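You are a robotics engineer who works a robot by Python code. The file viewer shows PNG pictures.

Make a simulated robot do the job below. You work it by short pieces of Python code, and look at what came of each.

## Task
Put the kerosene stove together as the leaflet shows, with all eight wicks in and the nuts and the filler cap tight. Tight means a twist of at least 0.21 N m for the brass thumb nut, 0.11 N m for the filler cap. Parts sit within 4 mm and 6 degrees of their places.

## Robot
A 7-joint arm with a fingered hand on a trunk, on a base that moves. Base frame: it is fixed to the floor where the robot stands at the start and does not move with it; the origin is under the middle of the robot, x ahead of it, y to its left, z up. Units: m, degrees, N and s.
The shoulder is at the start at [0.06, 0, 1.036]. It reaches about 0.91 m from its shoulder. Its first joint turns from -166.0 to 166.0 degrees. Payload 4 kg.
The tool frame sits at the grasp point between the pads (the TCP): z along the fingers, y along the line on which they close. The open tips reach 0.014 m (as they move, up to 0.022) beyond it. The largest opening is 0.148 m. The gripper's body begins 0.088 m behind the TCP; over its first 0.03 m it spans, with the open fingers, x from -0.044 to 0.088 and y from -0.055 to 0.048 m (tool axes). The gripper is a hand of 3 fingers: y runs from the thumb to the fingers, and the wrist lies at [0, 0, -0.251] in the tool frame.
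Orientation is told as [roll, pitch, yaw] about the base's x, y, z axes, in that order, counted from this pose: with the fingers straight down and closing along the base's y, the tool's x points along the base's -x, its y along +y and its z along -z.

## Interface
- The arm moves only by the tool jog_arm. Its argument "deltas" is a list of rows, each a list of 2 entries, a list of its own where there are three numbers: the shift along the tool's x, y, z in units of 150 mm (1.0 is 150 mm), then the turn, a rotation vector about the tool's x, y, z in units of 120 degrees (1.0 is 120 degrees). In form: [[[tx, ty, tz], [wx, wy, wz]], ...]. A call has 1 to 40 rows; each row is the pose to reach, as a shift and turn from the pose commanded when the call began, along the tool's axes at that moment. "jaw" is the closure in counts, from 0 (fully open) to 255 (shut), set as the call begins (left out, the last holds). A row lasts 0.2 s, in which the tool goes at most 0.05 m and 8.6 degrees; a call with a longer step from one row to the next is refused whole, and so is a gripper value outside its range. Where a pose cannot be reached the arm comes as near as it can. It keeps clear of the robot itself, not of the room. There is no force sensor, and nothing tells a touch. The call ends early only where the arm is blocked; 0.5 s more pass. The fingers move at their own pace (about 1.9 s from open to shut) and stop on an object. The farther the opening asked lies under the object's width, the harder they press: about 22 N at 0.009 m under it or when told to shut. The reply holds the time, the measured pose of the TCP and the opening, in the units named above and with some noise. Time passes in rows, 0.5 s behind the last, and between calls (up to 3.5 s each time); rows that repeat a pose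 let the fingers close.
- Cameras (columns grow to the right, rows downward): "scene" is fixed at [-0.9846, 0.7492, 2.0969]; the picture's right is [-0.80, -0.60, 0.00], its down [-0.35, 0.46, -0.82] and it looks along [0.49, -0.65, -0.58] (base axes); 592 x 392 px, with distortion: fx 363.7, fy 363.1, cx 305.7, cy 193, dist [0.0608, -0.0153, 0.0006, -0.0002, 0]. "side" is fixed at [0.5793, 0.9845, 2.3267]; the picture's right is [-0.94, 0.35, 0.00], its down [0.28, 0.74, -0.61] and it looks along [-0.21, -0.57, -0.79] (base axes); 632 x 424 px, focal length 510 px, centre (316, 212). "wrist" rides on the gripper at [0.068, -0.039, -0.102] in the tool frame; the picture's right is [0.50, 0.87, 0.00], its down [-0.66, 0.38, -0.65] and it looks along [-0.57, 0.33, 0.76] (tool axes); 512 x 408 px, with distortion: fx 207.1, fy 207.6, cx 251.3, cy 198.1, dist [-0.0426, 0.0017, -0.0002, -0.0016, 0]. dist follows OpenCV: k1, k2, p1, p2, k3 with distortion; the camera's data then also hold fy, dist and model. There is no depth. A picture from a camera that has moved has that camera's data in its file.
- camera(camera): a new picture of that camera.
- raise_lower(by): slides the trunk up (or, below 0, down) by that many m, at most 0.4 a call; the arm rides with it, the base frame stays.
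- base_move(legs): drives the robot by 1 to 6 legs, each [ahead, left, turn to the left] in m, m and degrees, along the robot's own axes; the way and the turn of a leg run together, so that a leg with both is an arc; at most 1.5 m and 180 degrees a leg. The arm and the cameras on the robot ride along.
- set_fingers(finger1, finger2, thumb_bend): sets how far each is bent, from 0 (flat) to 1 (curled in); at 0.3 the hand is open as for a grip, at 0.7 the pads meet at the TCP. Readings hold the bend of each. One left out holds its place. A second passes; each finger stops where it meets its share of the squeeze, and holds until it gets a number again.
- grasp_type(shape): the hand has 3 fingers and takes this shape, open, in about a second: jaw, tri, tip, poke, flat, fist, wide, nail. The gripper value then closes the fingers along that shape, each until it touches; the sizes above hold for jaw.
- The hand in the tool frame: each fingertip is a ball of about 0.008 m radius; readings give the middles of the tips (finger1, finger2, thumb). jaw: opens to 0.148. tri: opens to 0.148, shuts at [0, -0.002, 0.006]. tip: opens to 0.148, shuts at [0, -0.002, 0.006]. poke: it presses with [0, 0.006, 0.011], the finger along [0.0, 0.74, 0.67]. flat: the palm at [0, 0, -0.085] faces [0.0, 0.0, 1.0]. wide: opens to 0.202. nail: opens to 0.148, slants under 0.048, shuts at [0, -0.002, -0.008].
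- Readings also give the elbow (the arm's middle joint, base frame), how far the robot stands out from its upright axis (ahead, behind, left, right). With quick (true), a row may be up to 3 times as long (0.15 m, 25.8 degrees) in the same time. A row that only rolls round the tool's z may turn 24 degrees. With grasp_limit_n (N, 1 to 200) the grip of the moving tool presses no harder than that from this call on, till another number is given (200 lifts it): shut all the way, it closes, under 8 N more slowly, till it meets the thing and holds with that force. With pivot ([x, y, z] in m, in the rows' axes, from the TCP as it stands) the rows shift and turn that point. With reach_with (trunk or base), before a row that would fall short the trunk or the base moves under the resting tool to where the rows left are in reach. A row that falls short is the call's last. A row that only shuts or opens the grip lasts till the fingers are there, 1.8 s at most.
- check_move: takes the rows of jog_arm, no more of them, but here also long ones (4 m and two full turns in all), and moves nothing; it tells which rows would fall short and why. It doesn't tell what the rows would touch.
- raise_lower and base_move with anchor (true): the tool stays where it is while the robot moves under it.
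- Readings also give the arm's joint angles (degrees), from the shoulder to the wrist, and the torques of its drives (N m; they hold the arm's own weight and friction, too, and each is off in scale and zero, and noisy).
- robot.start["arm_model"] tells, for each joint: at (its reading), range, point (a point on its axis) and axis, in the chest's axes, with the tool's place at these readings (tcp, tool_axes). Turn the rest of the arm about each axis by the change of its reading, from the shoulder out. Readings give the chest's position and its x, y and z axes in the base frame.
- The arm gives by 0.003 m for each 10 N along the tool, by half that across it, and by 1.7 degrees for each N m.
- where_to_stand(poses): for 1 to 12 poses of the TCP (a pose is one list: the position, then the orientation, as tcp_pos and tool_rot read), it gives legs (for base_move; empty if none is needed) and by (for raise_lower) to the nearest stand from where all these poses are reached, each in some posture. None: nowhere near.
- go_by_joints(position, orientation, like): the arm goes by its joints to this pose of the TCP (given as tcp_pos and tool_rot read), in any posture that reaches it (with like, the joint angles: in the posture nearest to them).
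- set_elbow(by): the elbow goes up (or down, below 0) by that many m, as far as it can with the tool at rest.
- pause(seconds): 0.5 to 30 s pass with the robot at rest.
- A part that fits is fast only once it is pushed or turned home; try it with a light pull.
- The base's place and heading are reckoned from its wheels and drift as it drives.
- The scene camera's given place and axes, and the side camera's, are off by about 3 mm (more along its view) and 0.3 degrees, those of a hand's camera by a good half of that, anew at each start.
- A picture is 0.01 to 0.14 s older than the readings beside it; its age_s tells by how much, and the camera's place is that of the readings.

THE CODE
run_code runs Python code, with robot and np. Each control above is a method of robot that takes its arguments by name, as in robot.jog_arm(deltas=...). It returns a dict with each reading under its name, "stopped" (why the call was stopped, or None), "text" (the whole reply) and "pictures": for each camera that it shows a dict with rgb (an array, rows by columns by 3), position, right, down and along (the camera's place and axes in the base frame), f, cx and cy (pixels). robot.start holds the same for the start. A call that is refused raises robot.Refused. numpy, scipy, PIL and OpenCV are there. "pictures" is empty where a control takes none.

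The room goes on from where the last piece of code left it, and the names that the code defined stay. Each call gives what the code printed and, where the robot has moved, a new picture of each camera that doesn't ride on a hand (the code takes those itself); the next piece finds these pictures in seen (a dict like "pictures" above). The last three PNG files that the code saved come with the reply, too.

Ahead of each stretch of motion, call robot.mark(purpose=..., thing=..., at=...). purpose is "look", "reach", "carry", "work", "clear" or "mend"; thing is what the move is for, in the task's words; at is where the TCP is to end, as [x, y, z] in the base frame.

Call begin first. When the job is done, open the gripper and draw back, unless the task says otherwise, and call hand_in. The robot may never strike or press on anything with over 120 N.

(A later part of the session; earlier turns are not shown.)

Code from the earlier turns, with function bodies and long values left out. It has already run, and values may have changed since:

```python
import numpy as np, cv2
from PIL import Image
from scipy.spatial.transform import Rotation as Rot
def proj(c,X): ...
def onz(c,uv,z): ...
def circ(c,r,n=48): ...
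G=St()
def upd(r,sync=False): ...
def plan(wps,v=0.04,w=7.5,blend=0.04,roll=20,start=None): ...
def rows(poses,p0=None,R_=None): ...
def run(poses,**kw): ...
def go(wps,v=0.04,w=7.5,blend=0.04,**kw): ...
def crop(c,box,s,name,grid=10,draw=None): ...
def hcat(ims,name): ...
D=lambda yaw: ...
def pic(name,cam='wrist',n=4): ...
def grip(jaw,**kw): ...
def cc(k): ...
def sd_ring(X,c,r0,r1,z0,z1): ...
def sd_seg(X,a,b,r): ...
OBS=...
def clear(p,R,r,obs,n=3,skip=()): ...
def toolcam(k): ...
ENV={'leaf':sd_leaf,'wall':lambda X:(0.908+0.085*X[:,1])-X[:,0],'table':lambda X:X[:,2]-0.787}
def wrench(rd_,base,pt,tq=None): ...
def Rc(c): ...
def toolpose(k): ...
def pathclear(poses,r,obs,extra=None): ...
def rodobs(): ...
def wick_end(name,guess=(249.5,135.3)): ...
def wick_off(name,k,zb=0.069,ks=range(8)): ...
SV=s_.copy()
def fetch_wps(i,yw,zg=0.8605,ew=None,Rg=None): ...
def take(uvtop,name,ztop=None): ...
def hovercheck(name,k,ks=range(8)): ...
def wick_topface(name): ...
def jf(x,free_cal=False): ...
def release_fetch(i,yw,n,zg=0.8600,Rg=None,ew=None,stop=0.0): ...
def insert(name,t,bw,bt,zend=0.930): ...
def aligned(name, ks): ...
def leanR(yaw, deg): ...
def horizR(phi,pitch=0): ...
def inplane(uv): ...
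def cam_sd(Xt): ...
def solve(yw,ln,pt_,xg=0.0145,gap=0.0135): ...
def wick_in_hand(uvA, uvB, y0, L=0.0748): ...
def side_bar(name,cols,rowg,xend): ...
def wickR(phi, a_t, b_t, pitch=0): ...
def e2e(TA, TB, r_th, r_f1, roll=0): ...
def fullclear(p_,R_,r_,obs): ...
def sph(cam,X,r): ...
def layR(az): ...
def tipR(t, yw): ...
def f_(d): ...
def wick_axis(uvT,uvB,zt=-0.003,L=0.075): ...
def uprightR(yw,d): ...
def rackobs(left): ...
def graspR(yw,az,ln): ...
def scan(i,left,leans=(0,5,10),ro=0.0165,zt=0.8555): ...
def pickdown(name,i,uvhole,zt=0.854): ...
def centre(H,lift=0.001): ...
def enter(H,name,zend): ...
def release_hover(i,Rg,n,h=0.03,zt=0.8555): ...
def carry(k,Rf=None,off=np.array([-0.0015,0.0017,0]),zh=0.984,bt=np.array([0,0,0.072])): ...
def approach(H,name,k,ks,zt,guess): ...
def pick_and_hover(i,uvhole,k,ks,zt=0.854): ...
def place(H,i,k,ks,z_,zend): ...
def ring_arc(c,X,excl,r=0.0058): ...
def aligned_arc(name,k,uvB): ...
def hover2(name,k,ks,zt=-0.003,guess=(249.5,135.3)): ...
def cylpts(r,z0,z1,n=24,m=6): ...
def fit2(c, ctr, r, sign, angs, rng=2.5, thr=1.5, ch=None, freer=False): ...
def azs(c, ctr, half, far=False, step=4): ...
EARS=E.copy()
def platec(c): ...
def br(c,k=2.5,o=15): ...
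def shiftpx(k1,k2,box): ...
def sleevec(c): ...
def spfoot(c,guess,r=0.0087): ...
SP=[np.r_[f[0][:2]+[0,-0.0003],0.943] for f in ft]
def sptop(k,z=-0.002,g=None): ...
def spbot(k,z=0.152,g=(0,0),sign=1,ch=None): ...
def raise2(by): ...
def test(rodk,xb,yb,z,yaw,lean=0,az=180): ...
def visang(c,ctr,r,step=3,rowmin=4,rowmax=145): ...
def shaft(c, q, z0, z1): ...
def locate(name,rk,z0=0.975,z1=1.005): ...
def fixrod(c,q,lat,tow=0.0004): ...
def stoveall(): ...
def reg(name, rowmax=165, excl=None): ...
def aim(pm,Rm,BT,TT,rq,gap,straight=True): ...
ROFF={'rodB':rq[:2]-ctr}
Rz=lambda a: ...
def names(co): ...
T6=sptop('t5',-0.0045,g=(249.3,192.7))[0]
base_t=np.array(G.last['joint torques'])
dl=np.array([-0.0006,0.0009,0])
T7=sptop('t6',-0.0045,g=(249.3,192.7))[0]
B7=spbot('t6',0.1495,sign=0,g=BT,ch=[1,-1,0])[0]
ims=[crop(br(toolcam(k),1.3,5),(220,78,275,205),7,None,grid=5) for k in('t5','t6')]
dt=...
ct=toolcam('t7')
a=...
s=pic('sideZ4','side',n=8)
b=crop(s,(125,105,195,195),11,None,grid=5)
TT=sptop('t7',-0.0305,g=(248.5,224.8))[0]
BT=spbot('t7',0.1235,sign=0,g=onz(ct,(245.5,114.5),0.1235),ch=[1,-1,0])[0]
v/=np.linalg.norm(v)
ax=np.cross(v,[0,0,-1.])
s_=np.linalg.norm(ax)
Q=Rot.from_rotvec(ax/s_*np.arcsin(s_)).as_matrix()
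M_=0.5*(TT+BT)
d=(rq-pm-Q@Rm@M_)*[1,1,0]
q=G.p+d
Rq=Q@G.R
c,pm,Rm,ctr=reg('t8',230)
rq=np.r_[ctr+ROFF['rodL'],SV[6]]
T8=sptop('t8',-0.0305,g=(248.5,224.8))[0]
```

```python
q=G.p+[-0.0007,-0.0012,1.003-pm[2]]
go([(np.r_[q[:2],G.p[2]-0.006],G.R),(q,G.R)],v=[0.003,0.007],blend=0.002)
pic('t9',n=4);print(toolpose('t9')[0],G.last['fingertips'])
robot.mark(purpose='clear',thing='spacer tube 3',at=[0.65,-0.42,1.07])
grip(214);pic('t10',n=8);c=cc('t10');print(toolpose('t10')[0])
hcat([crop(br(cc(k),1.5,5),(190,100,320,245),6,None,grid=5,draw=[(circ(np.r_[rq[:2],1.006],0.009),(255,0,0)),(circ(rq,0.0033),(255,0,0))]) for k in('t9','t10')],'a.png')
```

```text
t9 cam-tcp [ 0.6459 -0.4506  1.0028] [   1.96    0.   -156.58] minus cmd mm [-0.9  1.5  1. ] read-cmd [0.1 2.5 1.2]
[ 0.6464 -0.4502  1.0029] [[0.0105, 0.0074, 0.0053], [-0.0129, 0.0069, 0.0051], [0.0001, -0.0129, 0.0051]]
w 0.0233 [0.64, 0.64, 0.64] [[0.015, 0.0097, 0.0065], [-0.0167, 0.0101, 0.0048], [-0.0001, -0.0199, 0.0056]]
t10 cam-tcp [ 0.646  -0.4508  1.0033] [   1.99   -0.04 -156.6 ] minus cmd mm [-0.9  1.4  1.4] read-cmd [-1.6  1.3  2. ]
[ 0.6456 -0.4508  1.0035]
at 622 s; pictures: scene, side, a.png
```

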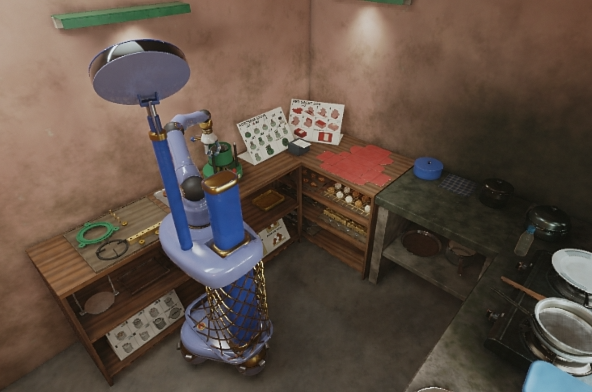

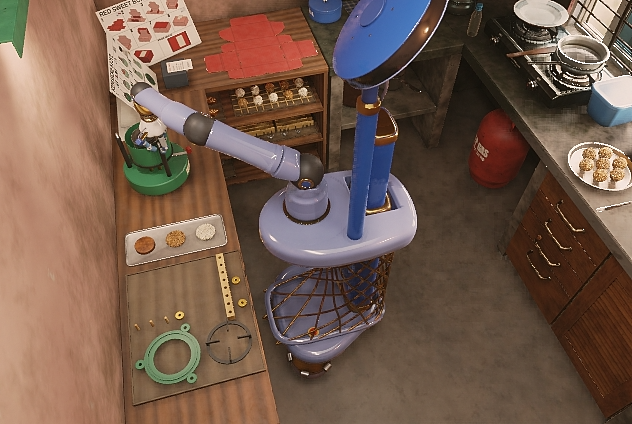

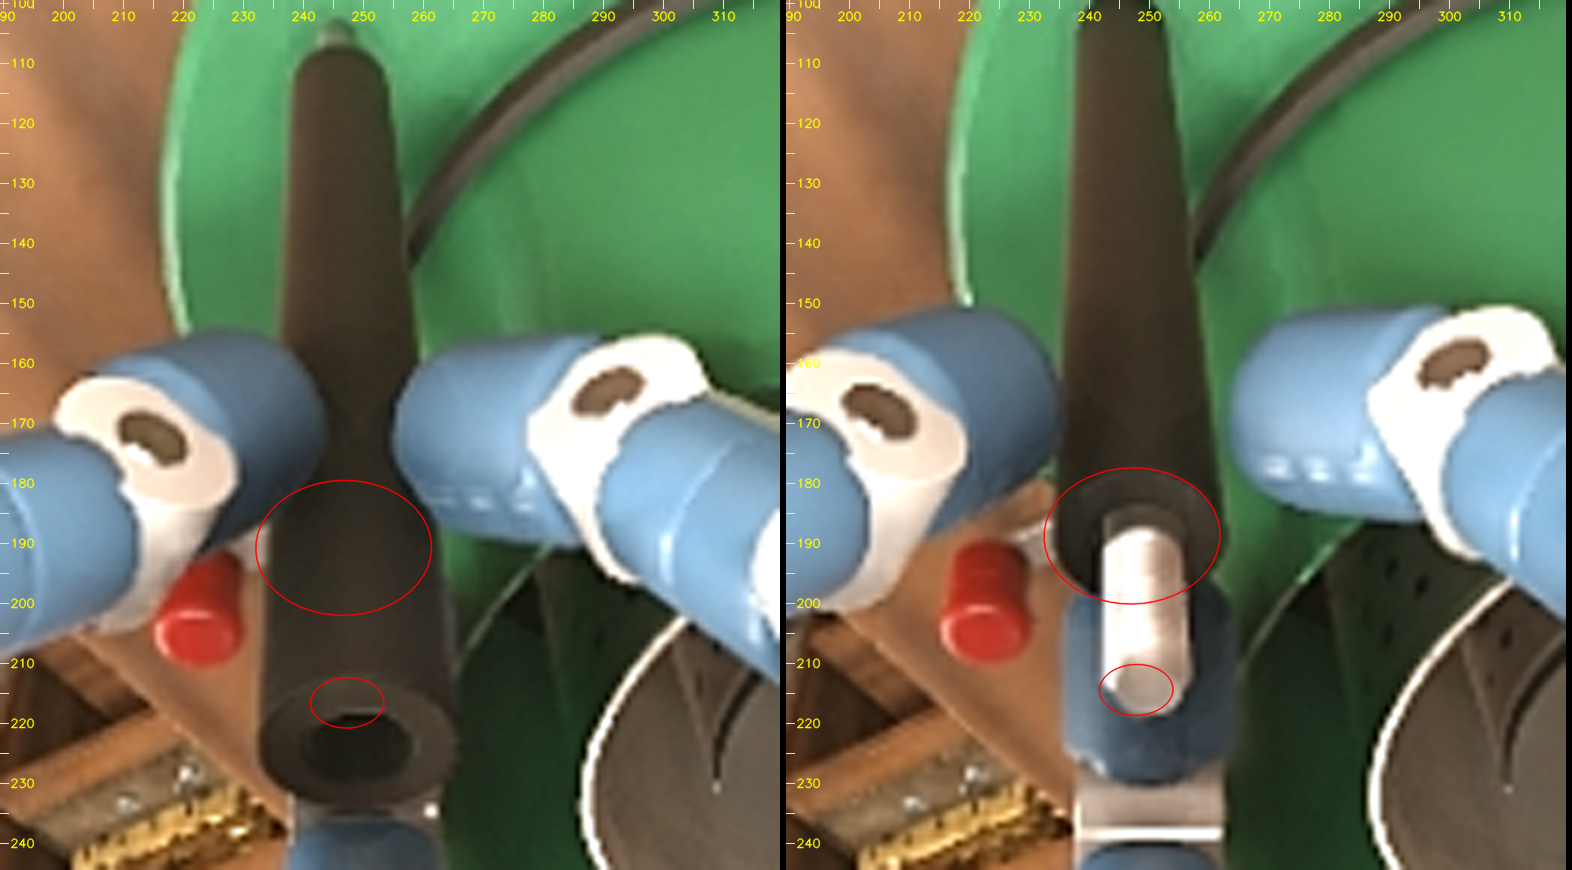

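```python
SV[:2]=ctr
RC=EARS.mean(0);print(RC)
print('blocks',[ (lambda X:(X.round(4),np.linalg.norm(X[:2]-RC[:2]).round(4),np.degrees(np.arctan2(*(X-RC)[1::-1])).round(1)))(onz(cc(k),u,0.795)) for k,u in(('y1',(210,192)),('w6b',(415,173)),('w6b',(465,217)),('w5b',(446,163)),('w5b',(492,210)))])
a=crop(br(cc('w5b'),1.6,5),(375,135,512,275),7,None,grid=10)
b=crop(br(cc('w6b'),1.6,5),(372,140,512,275),7,None,grid=10)
hcat([a,b],'a.png')
crop(br(cc('y2'),1.4,5),(60,0,440,290),5,'b.png',grid=10);
for k in('x1','x2','q1','r1','t1','z1','w2a','w3a','w1a'):
    c_=cc(k);print(k,proj(c_,circ(RC,0.089,6)).round(0).tolist())
```

```text
[0.773  0.2552 0.805 ]
blocks [(array([0.7964, 0.2007, 0.795 ]), np.float64(0.0593), np.float64(-66.8)), (array([0.6897, 0.2646, 0.795 ]), np.float64(0.0839), np.float64(173.6)), (array([0.8004, 0.3103, 0.795 ]), np.float64(0.0615), np.float64(63.6)), (array([0.6907, 0.2611, 0.795 ]), np.float64(0.0825), np.float64(175.9)), (array([0.8038, 0.3093, 0.795 ]), np.float64(0.0622), np.float64(60.3))]
x1 [[460.0, 160.0], [533.0, 81.0], [520.0, -12.0], [402.0, 19.0], [345.0, 127.0], [382.0, 177.0]]
x2 [[488.0, 180.0], [580.0, 94.0], [580.0, -15.0], [438.0, 19.0], [362.0, 145.0], [400.0, 199.0]]
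q1 [[373.0, 18.0], [386.0, -114.0], [286.0, -180.0], [202.0, -72.0], [228.0, 47.0], [301.0, 78.0]]
r1 [[341.0, -14.0], [343.0, -165.0], [227.0, -236.0], [147.0, -110.0], [186.0, 22.0], [268.0, 55.0]]
t1 [[303.0, -50.0], [302.0, -225.0], [160.0, -381.0], [78.0, -187.0], [132.0, -23.0], [227.0, 23.0]]
z1 [[606.0, 15.0], [833.0, -238.0], [1406.0, -1127.0], [511.0, -185.0], [449.0, 2.0], [502.0, 67.0]]
w2a [[616.0, 57.0], [756.0, -93.0], [943.0, -374.0], [567.0, -93.0], [493.0, 55.0], [527.0, 102.0]]
w3a [[1091.0, -370.0], [270452.0, -269016.0], [161525.0, -242593.0], [531.0, -260.0], [506.0, -27.0], [601.0, -3.0]]
w1a [[577.0, 170.0], [664.0, 101.0], [699.0, 15.0], [596.0, 34.0], [501.0, 132.0], [507.0, 183.0]]
at 622 s; pictures: a.png, b.png
```

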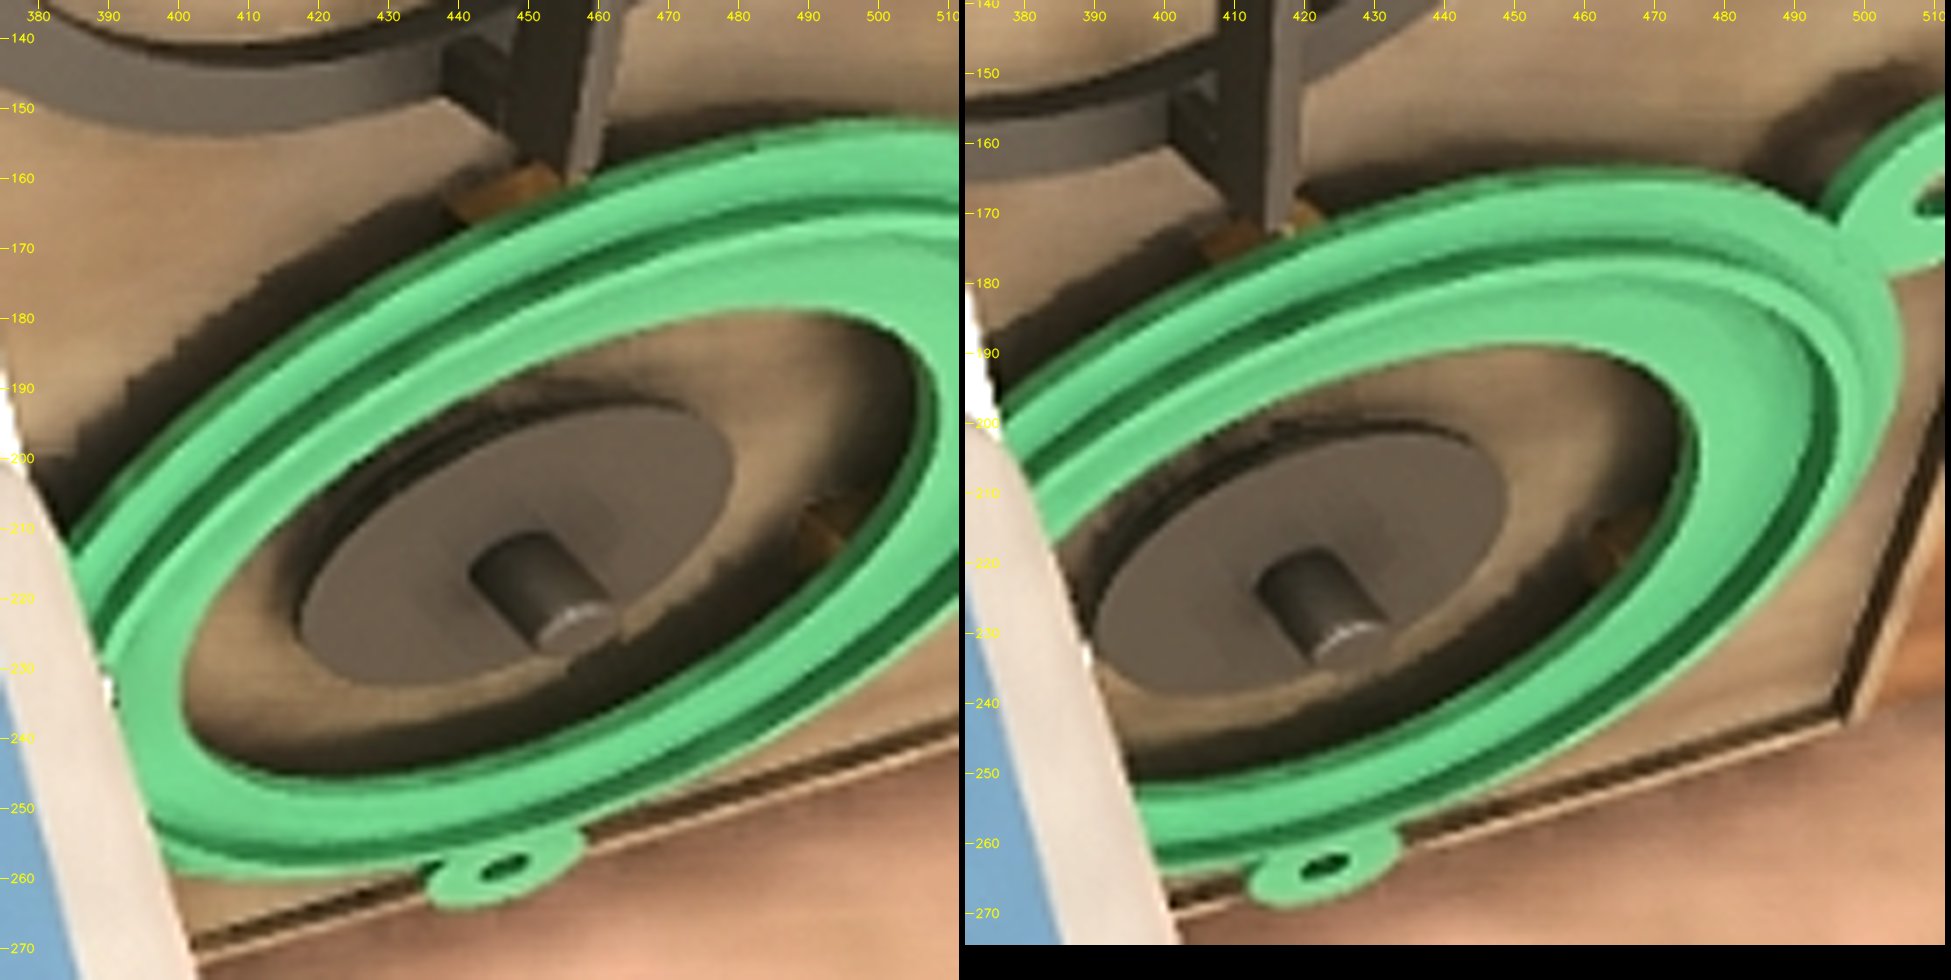

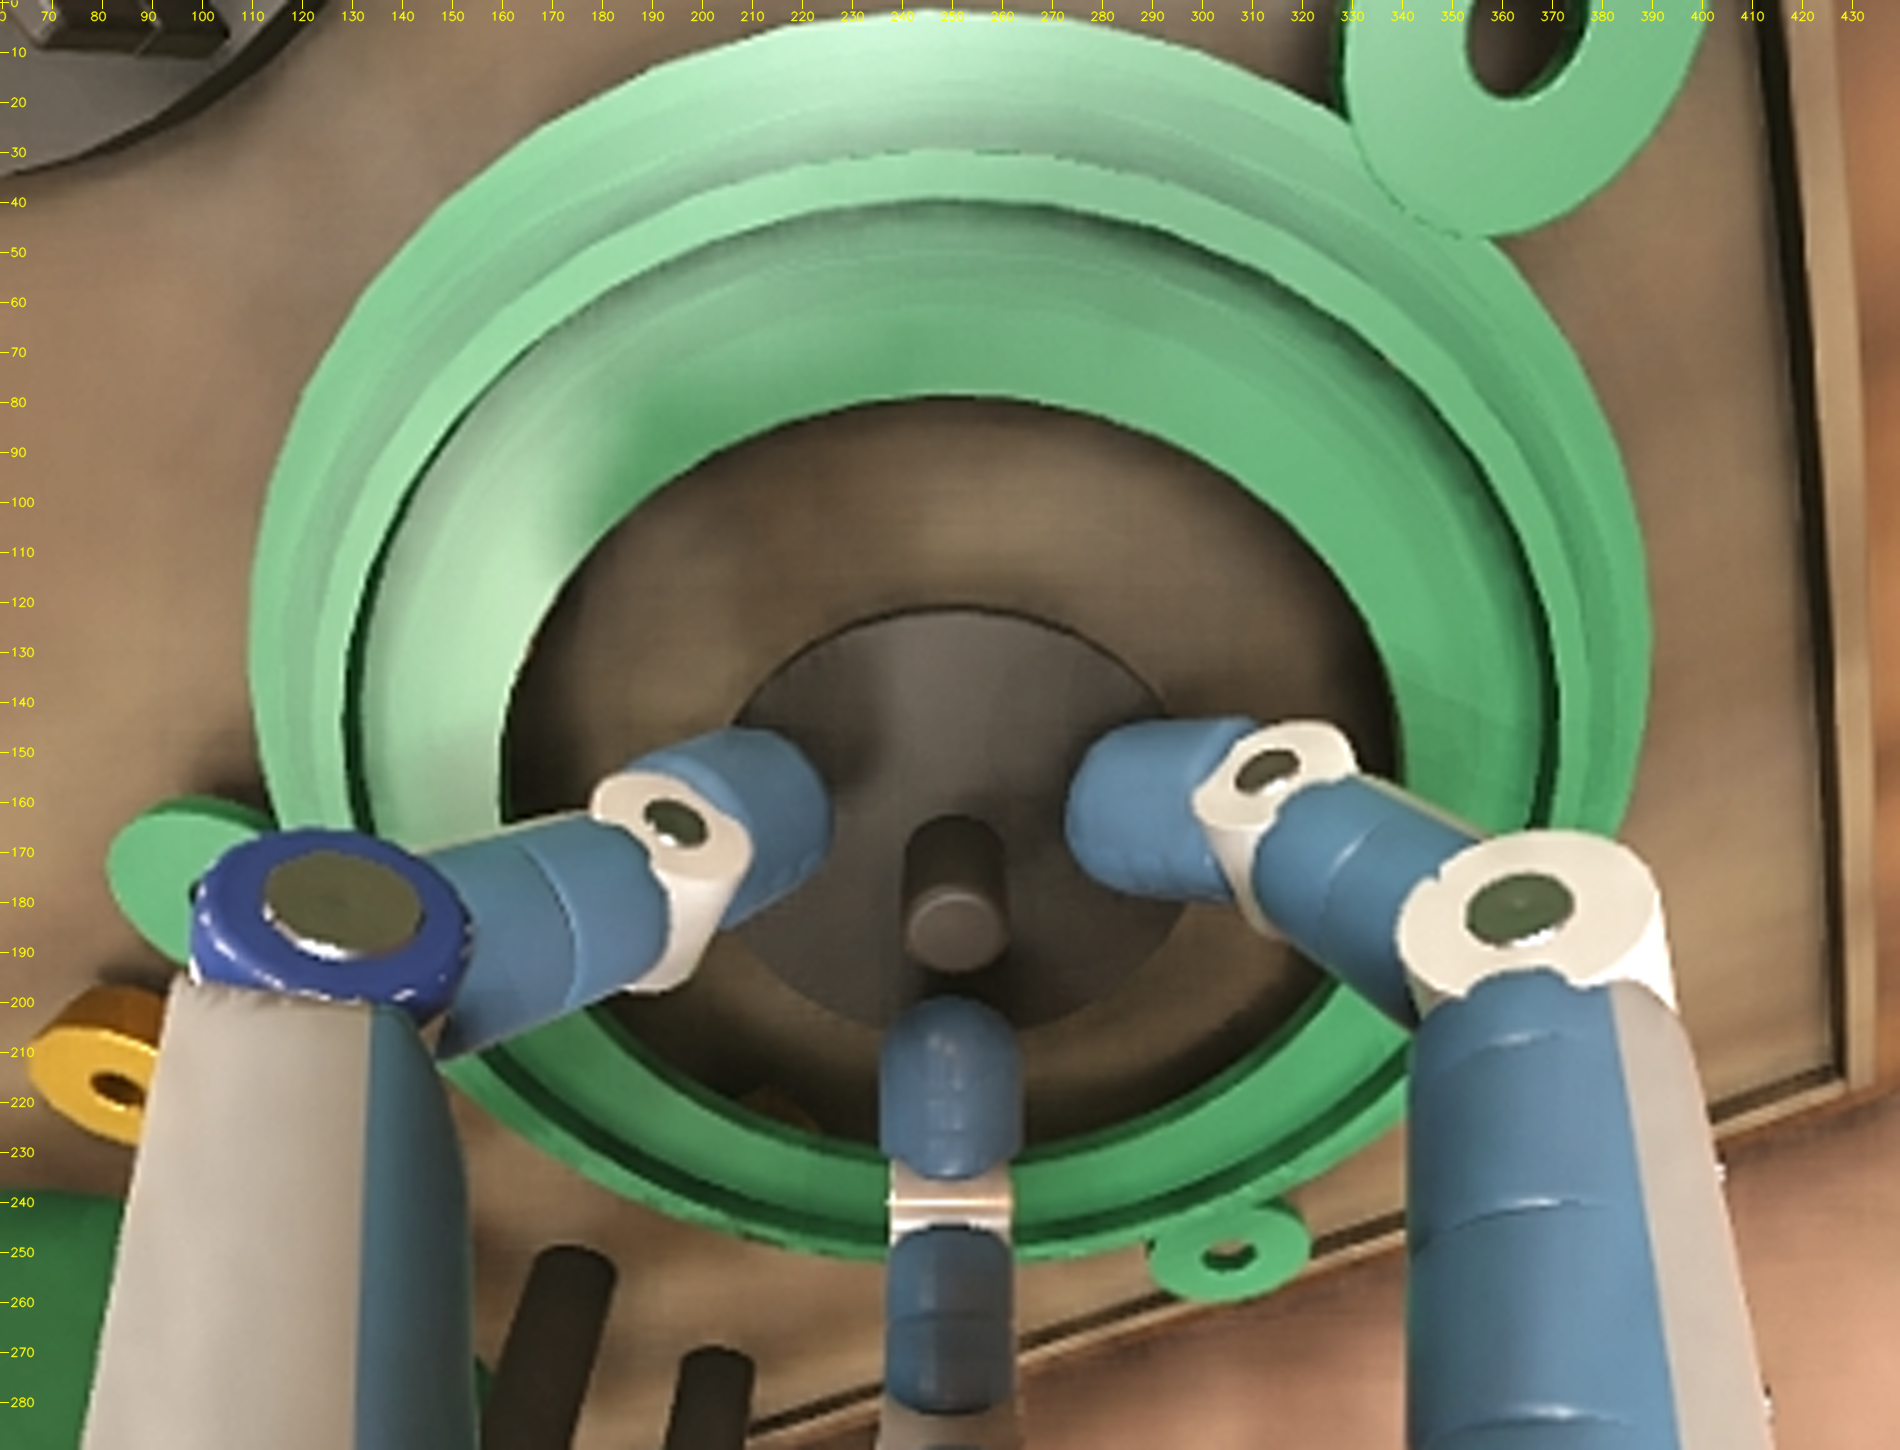

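```python
for k in('y1','y2'):
    c_=cc(k);g_=[-1,2,-1]
    print(k,'outer',fit2(c_,RC,0.087,0,azs(c_,RC,75,step=2),rng=5,ch=g_,freer=True,thr=5)[:4])
    print(k,'inner',fit2(c_,RC,0.055,0,azs(c_,RC,60,step=2),rng=5,ch=g_,freer=True,thr=5)[:4])
    for z in(0.808,0.81): print(k,'lip in',z,fit2(c_,RC*[1,1,0]+[0,0,z],0.0725,1,azs(c_,RC,75,step=2),rng=5,freer=True,thr=5)[:4])
c_=cc('y1');print('ear',fit2(c_,EARS[2],0.0053,0,np.arange(0,360,10),rng=2,ch=g_,freer=True)[:4],fit2(c_,EARS[0],0.0053,0,np.arange(0,360,10),rng=2,ch=g_,freer=True)[:4],fit2(c_,EARS[1],0.0155,0,azs(c_,EARS[1],100,True),rng=4,ch=g_,freer=True)[:4])
a=crop(br(cc('w7a'),1.8,5),(255,0,470,175),7,None,grid=10);Image.fromarray(a).save('a.png')
crop(br(cc('w4a'),1.8,5),(350,20,512,205),7,'b.png',grid=10);
```

```text
y1 outer (array([0.7733, 0.2553, 0.805 ]), np.float64(0.08550469004806592), 70, np.float64(0.06))
y1 inner (array([0.7731, 0.2553, 0.805 ]), np.float64(0.05742627894189385), 60, np.float64(0.06))
y1 lip in 0.808 (array([0.7742, 0.2545, 0.808 ]), np.float64(0.07439551788854237), 75, np.float64(0.06))
y1 lip in 0.81 (array([0.7733, 0.2552, 0.81  ]), np.float64(0.07336730275918758), 75, np.float64(0.06))
y2 outer (array([0.772 , 0.2558, 0.805 ]), np.float64(0.08491853540376668), 70, np.float64(0.06))
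y2 inner (array([0.7719, 0.2558, 0.805 ]), np.float64(0.05711781713597275), 60, np.float64(0.04))
y2 lip in 0.808 (array([0.7731, 0.255 , 0.808 ]), np.float64(0.0741101291885578), 75, np.float64(0.04))
y2 lip in 0.81 (array([0.772 , 0.2558, 0.81  ]), np.float64(0.07274485687133923), 75, np.float64(0.04))
ear (array([0.8698, 0.2477, 0.805 ]), np.float64(0.00439020675682351), 36, np.float64(0.12)) (array([0.7176, 0.1752, 0.805 ]), np.float64(0.004383699615834934), 36, np.float64(0.1)) (array([0.7317, 0.3435, 0.805 ]), np.float64(0.0146032063222723), 28, np.float64(0.05))
at 622 s; pictures: a.png, b.png
```

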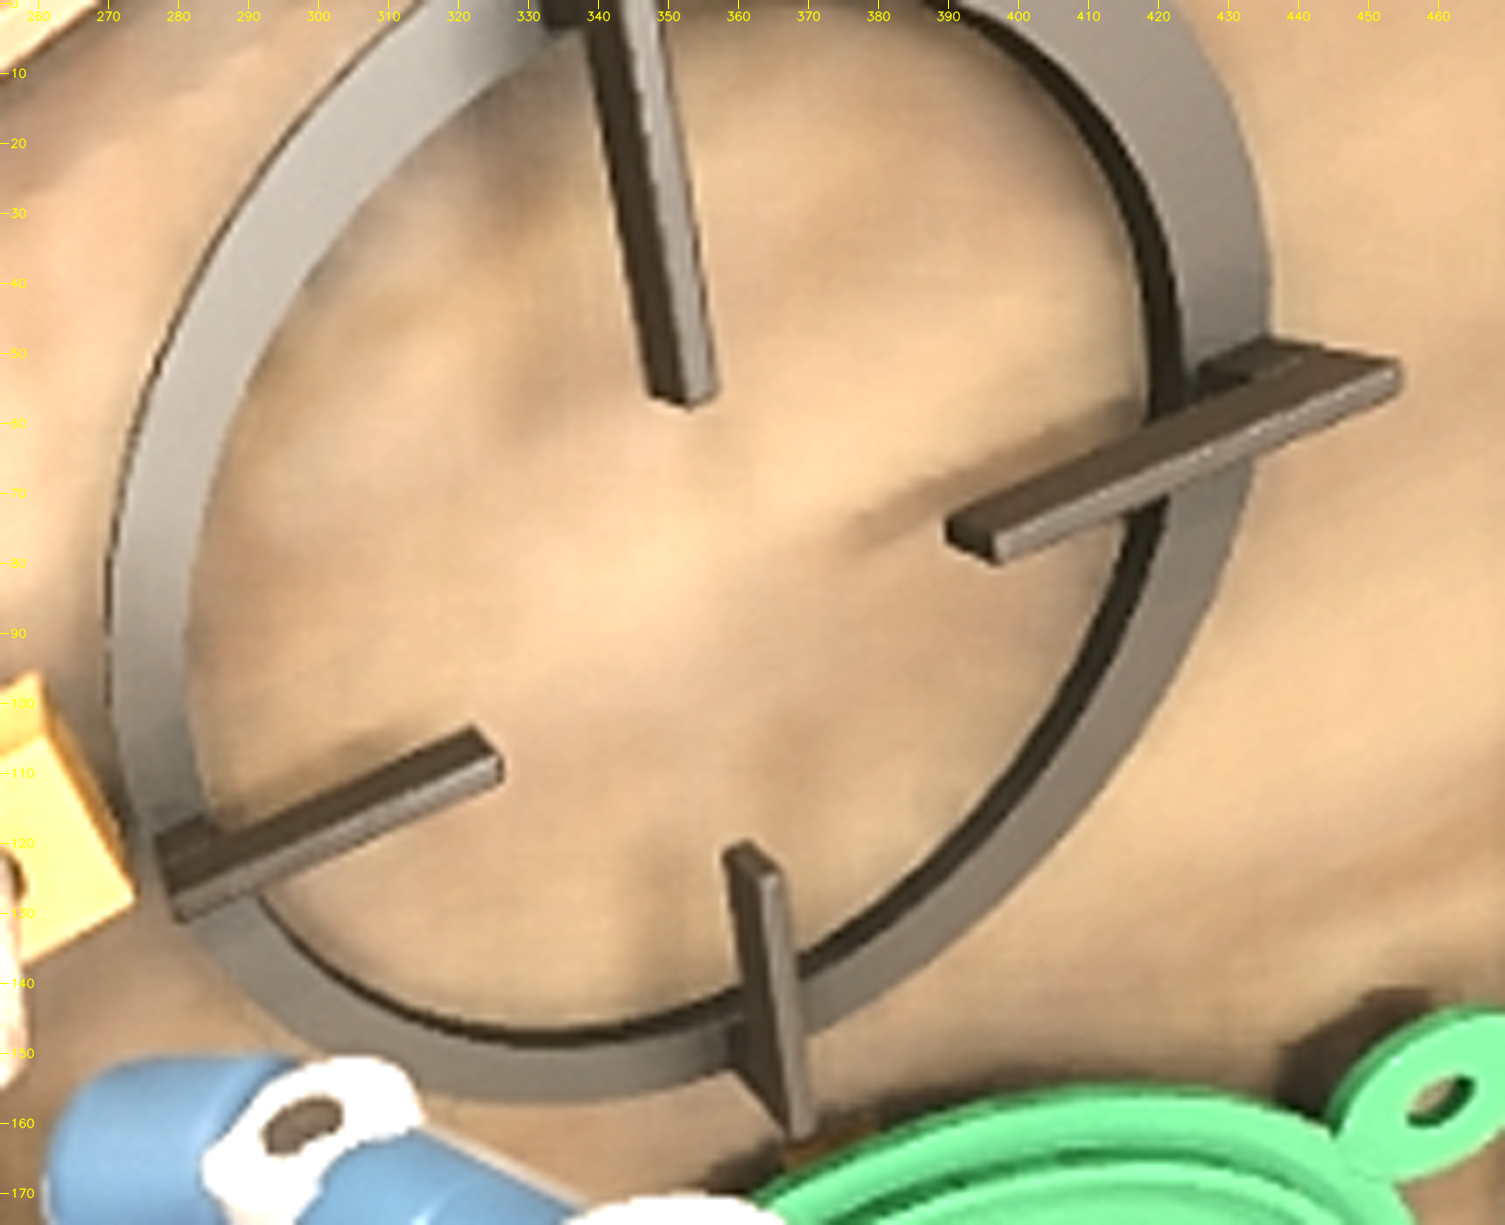

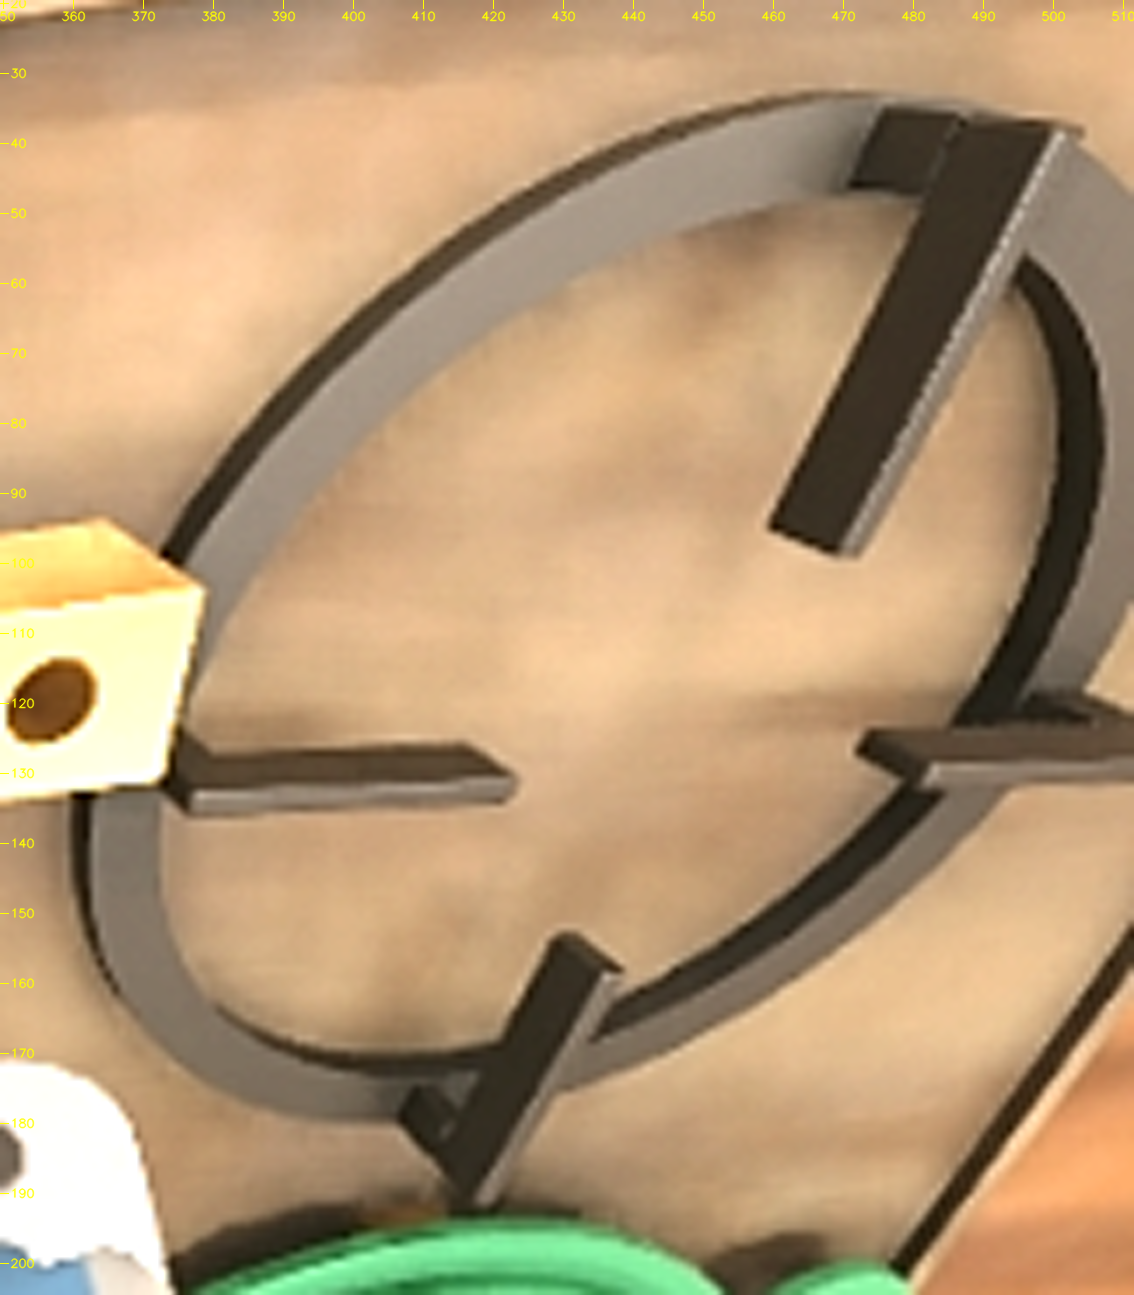

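```python
PS=np.array([0.599,0.267,0.794])
OBS={'rack':OBS['rack'],'mat':OBS['mat'],'nut1':OBS['nut1'],'nut2':OBS['nut2'],
 'sup':lambda X:sd_ring(X,PS[:2],0.061,0.072,0.789,0.795),
 'nut3':lambda X:sd_ring(X,[0.724,0.132],0,0.0145,0.789,0.802),
 'ring':lambda X:sd_ring(X,RC[:2],0.057,0.0855,0.801,0.805)}
for i in range(4):
    a_=np.radians(-4.5+90*i);e_=np.array([np.cos(a_),np.sin(a_),0]);OBS['pr%d'%i]=(lambda e_:lambda X:sd_seg(X,PS*[1,1,0]+e_*0.03+[0,0,0.813],PS*[1,1,0]+e_*0.07+[0,0,0.813],0.006))(e_)
for i in range(3):
    OBS['ear%d'%i]=(lambda i:lambda X:sd_ring(X,EARS[i][:2],0,0.0147,0.801,0.805))(i)
    OBS['peg%d'%i]=(lambda q:lambda X:sd_seg(X,np.r_[q[:2],0.789],np.r_[q[:2],0.822],0.0045))(SP[i].copy())
for yw in(-62,-66,-70,-74): print(yw,clear(np.r_[RC[:2],0.8005],D(yw),0.103,{k:v for k,v in OBS.items() if k!='mat'},n=4))
p0=G.p.copy()
w_=[(p0+[0,0,0.052],G.R),(np.array([0.66,-0.38,1.07]),D(-140))]
P_=plan(w_,v=[0.02,0.04],w=8,blend=0.02);print(len(P_),pathclear(P_,0.02,rodobs()))
run(P_)
robot.mark(purpose='reach',thing='top ring',at=[RC[0],RC[1],0.796])
r=robot.grasp_type(shape='wide');upd(r)
Rg=D(-68);tg=np.r_[RC[:2],0.845]-[0.005,0.002,0.004]
w_=[(np.array([0.71,0.0,1.02]),D(-95)),(tg+[-0.005,-0.01,0.08],Rg),(tg,Rg)]
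P_=plan(w_,v=[0.048,0.048,0.025],w=8,blend=0.05)
ob={**OBS,**stoveall(),'wall':ENV['wall']}
cl=pathclear(P_,0.109,ob);txt=robot.check_move(deltas=rows(plan(w_+[(tg-[0,0,0.05],Rg)],v=0.048,blend=0.05)))['text'];print(len(P_),cl,txt)
assert cl[0]>8 and txt.startswith('every')
run(P_,jaw=17)
pic('u1',n=8);c=cc('u1');print(G.last['fingertips'],G.last['width'])
crop(c,(0,0,512,300),3.5,'a.png',grid=20,draw=[(circ(RC,0.0855,96),(255,0,0))]+[(circ(e_,0.005),(255,0,0)) for e_ in EARS]+[(circ(PS,0.0715,96),(0,255,255))]);
```

```text
-62 [(5.8, 'ring', 'f2-d'), (22.3, 'sup', 'th-d'), (23.5, 'ear0', 'th-d'), (23.5, 'ear2', 'f2-d')]
-66 [(5.8, 'ring', 'f1-d'), (16.1, 'sup', 'th-d'), (30.1, 'ear0', 'th-d'), (30.1, 'ear2', 'f2-d')]
-70 [(5.8, 'ring', 'f2-d'), (10.2, 'sup', 'th-d'), (26.8, 'pr0', 'th-d'), (36.6, 'ear0', 'th-d')]
-74 [(4.9, 'sup', 'th-d'), (5.8, 'ring', 'f2-d'), (19.9, 'pr0', 'th-d'), (43.1, 'ear0', 'th-d')]
6 (5.6, 'rodL', 'th-d', array([ 0.647, -0.452,  1.006]))
18 (20.9, 'rodL', 'f2-d', array([ 0.666, -0.332,  1.064])) every row is in reach
fingertips at the last pose, as now bent (base frame): [[0.793, 0.362, 0.81], [0.862, 0.187, 0.81], [0.678, 0.217, 0.808]]
u1 cam-tcp [0.7754 0.2538 0.8497] [  0.12  -0.05 -68.81] minus cmd mm [7.4 0.6 8.7] read-cmd [7.3 2.4 8. ]
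[[0.0884, 0.0511, -0.0066], [-0.0881, 0.0508, -0.0064], [0.0002, -0.1017, -0.0085]] 0.1885
at 629 s; pictures: scene, side, a.png
```

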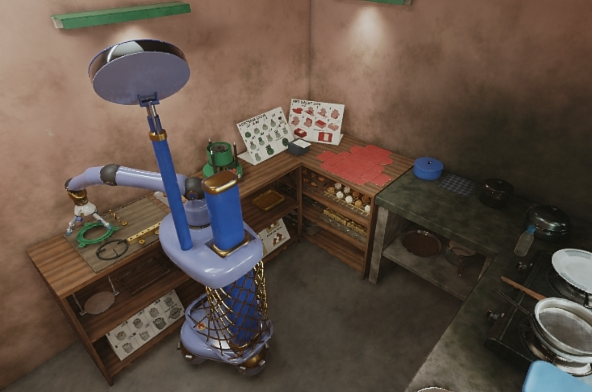

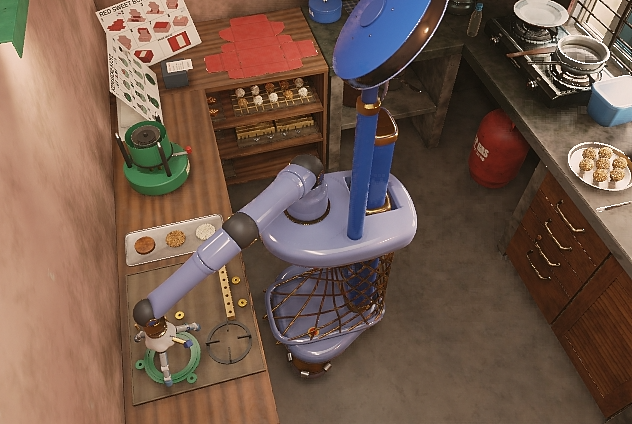

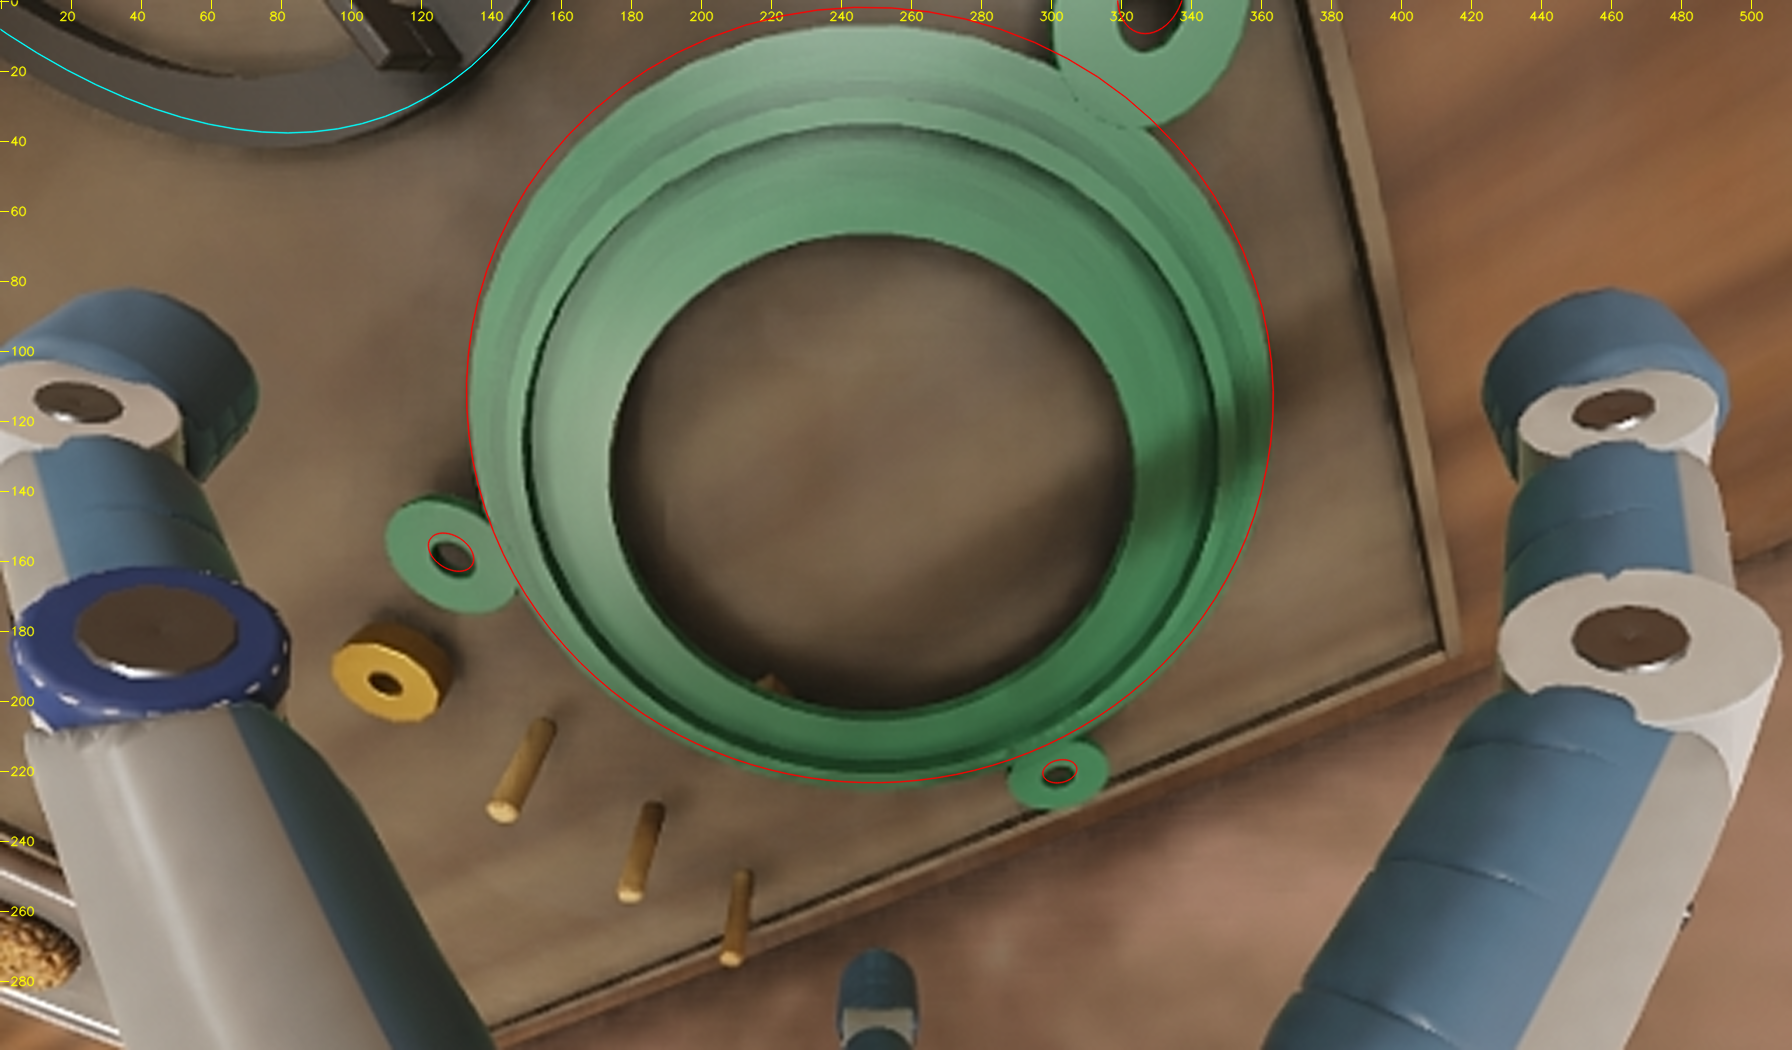

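```python
g_=[-1,2,-1]
def ringfit(c,ctr,rng=5):
    ctr=np.array(ctr,float)
    o=fit2(c,ctr,0.0855,0,azs(c,ctr,85,step=2),rng=rng,ch=g_,freer=True,thr=5);i=fit2(c,o[0],0.0574,0,azs(c,ctr,60,step=2),rng=3,ch=g_,freer=True,thr=5);return o[:4],i[:4]
o_,i_=ringfit(c,RC+[0.002,-0.002,0]);print(o_,i_)
p_,R_=toolpose('u1');h=c['position'][2]-0.805;dz=h*(0.0855/o_[1]-1);print('dz',dz,p_)
ps=fit2(c,PS+[0.002,-0.002,0],0.0715,0,[a for a in visang(c,PS,0.0715,2)],rng=4,thr=1);print(ps[:4])
RC2=o_[0].copy();d=np.r_[RC2[:2],0.7985]-p_-[0,0,dz*0.5];print(d);q=G.p+d
print(clear(np.r_[RC[:2],0.7985+0.003],D(-68.8),0.102,{k:v for k,v in OBS.items() if k!='mat'},n=4))
go([(q+[0,0,0.03],G.R),(q+[0,0,0.008],G.R),(q,G.R)],v=[0.012,0.012,0.005],blend=0.006)
pic('u2',n=8);c=cc('u2');o_,i_=ringfit(c,RC2);p_,R_=toolpose('u2');print(o_,i_,p_,'dz',(c['position'][2]-0.805)*(0.0855/o_[1]-1))
crop(c,(0,0,512,320),3.5,'a.png',grid=20,draw=[(circ(o_[0],0.0855,96),(255,0,0))]);
```

```text
(array([0.775 , 0.2538, 0.805 ]), np.float64(0.08590298285578019), 80, np.float64(0.06)) (array([0.7749, 0.2538, 0.805 ]), np.float64(0.05777251336956205), 60, np.float64(0.06))
dz -0.0006866398549638702 [0.7753 0.2547 0.8494]
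(array([0.5979, 0.2623, 0.794 ]), np.float64(0.07150000242241793), 38, np.float64(0.06))
[-0.0003 -0.0009 -0.0505]
[(5.1, 'ring', 'f2-d'), (12.5, 'sup', 'th-d'), (28.8, 'pr0', 'th-d'), (34.5, 'ear0', 'th-d')]
u2 cam-tcp [0.7753 0.2556 0.7981] [  0.27   0.15 -68.81] minus cmd mm [7.6 3.2 7.6] read-cmd [7.7 2.2 8.1]
(array([0.7745, 0.2551, 0.805 ]), np.float64(0.08554527260033536), 72, np.float64(0.06)) (array([0.7743, 0.2552, 0.805 ]), np.float64(0.057448164659898784), 60, np.float64(0.04)) [0.7754 0.255  0.7984] dz -5.048008654595627e-05
at 630 s; pictures: scene, side, a.png
```

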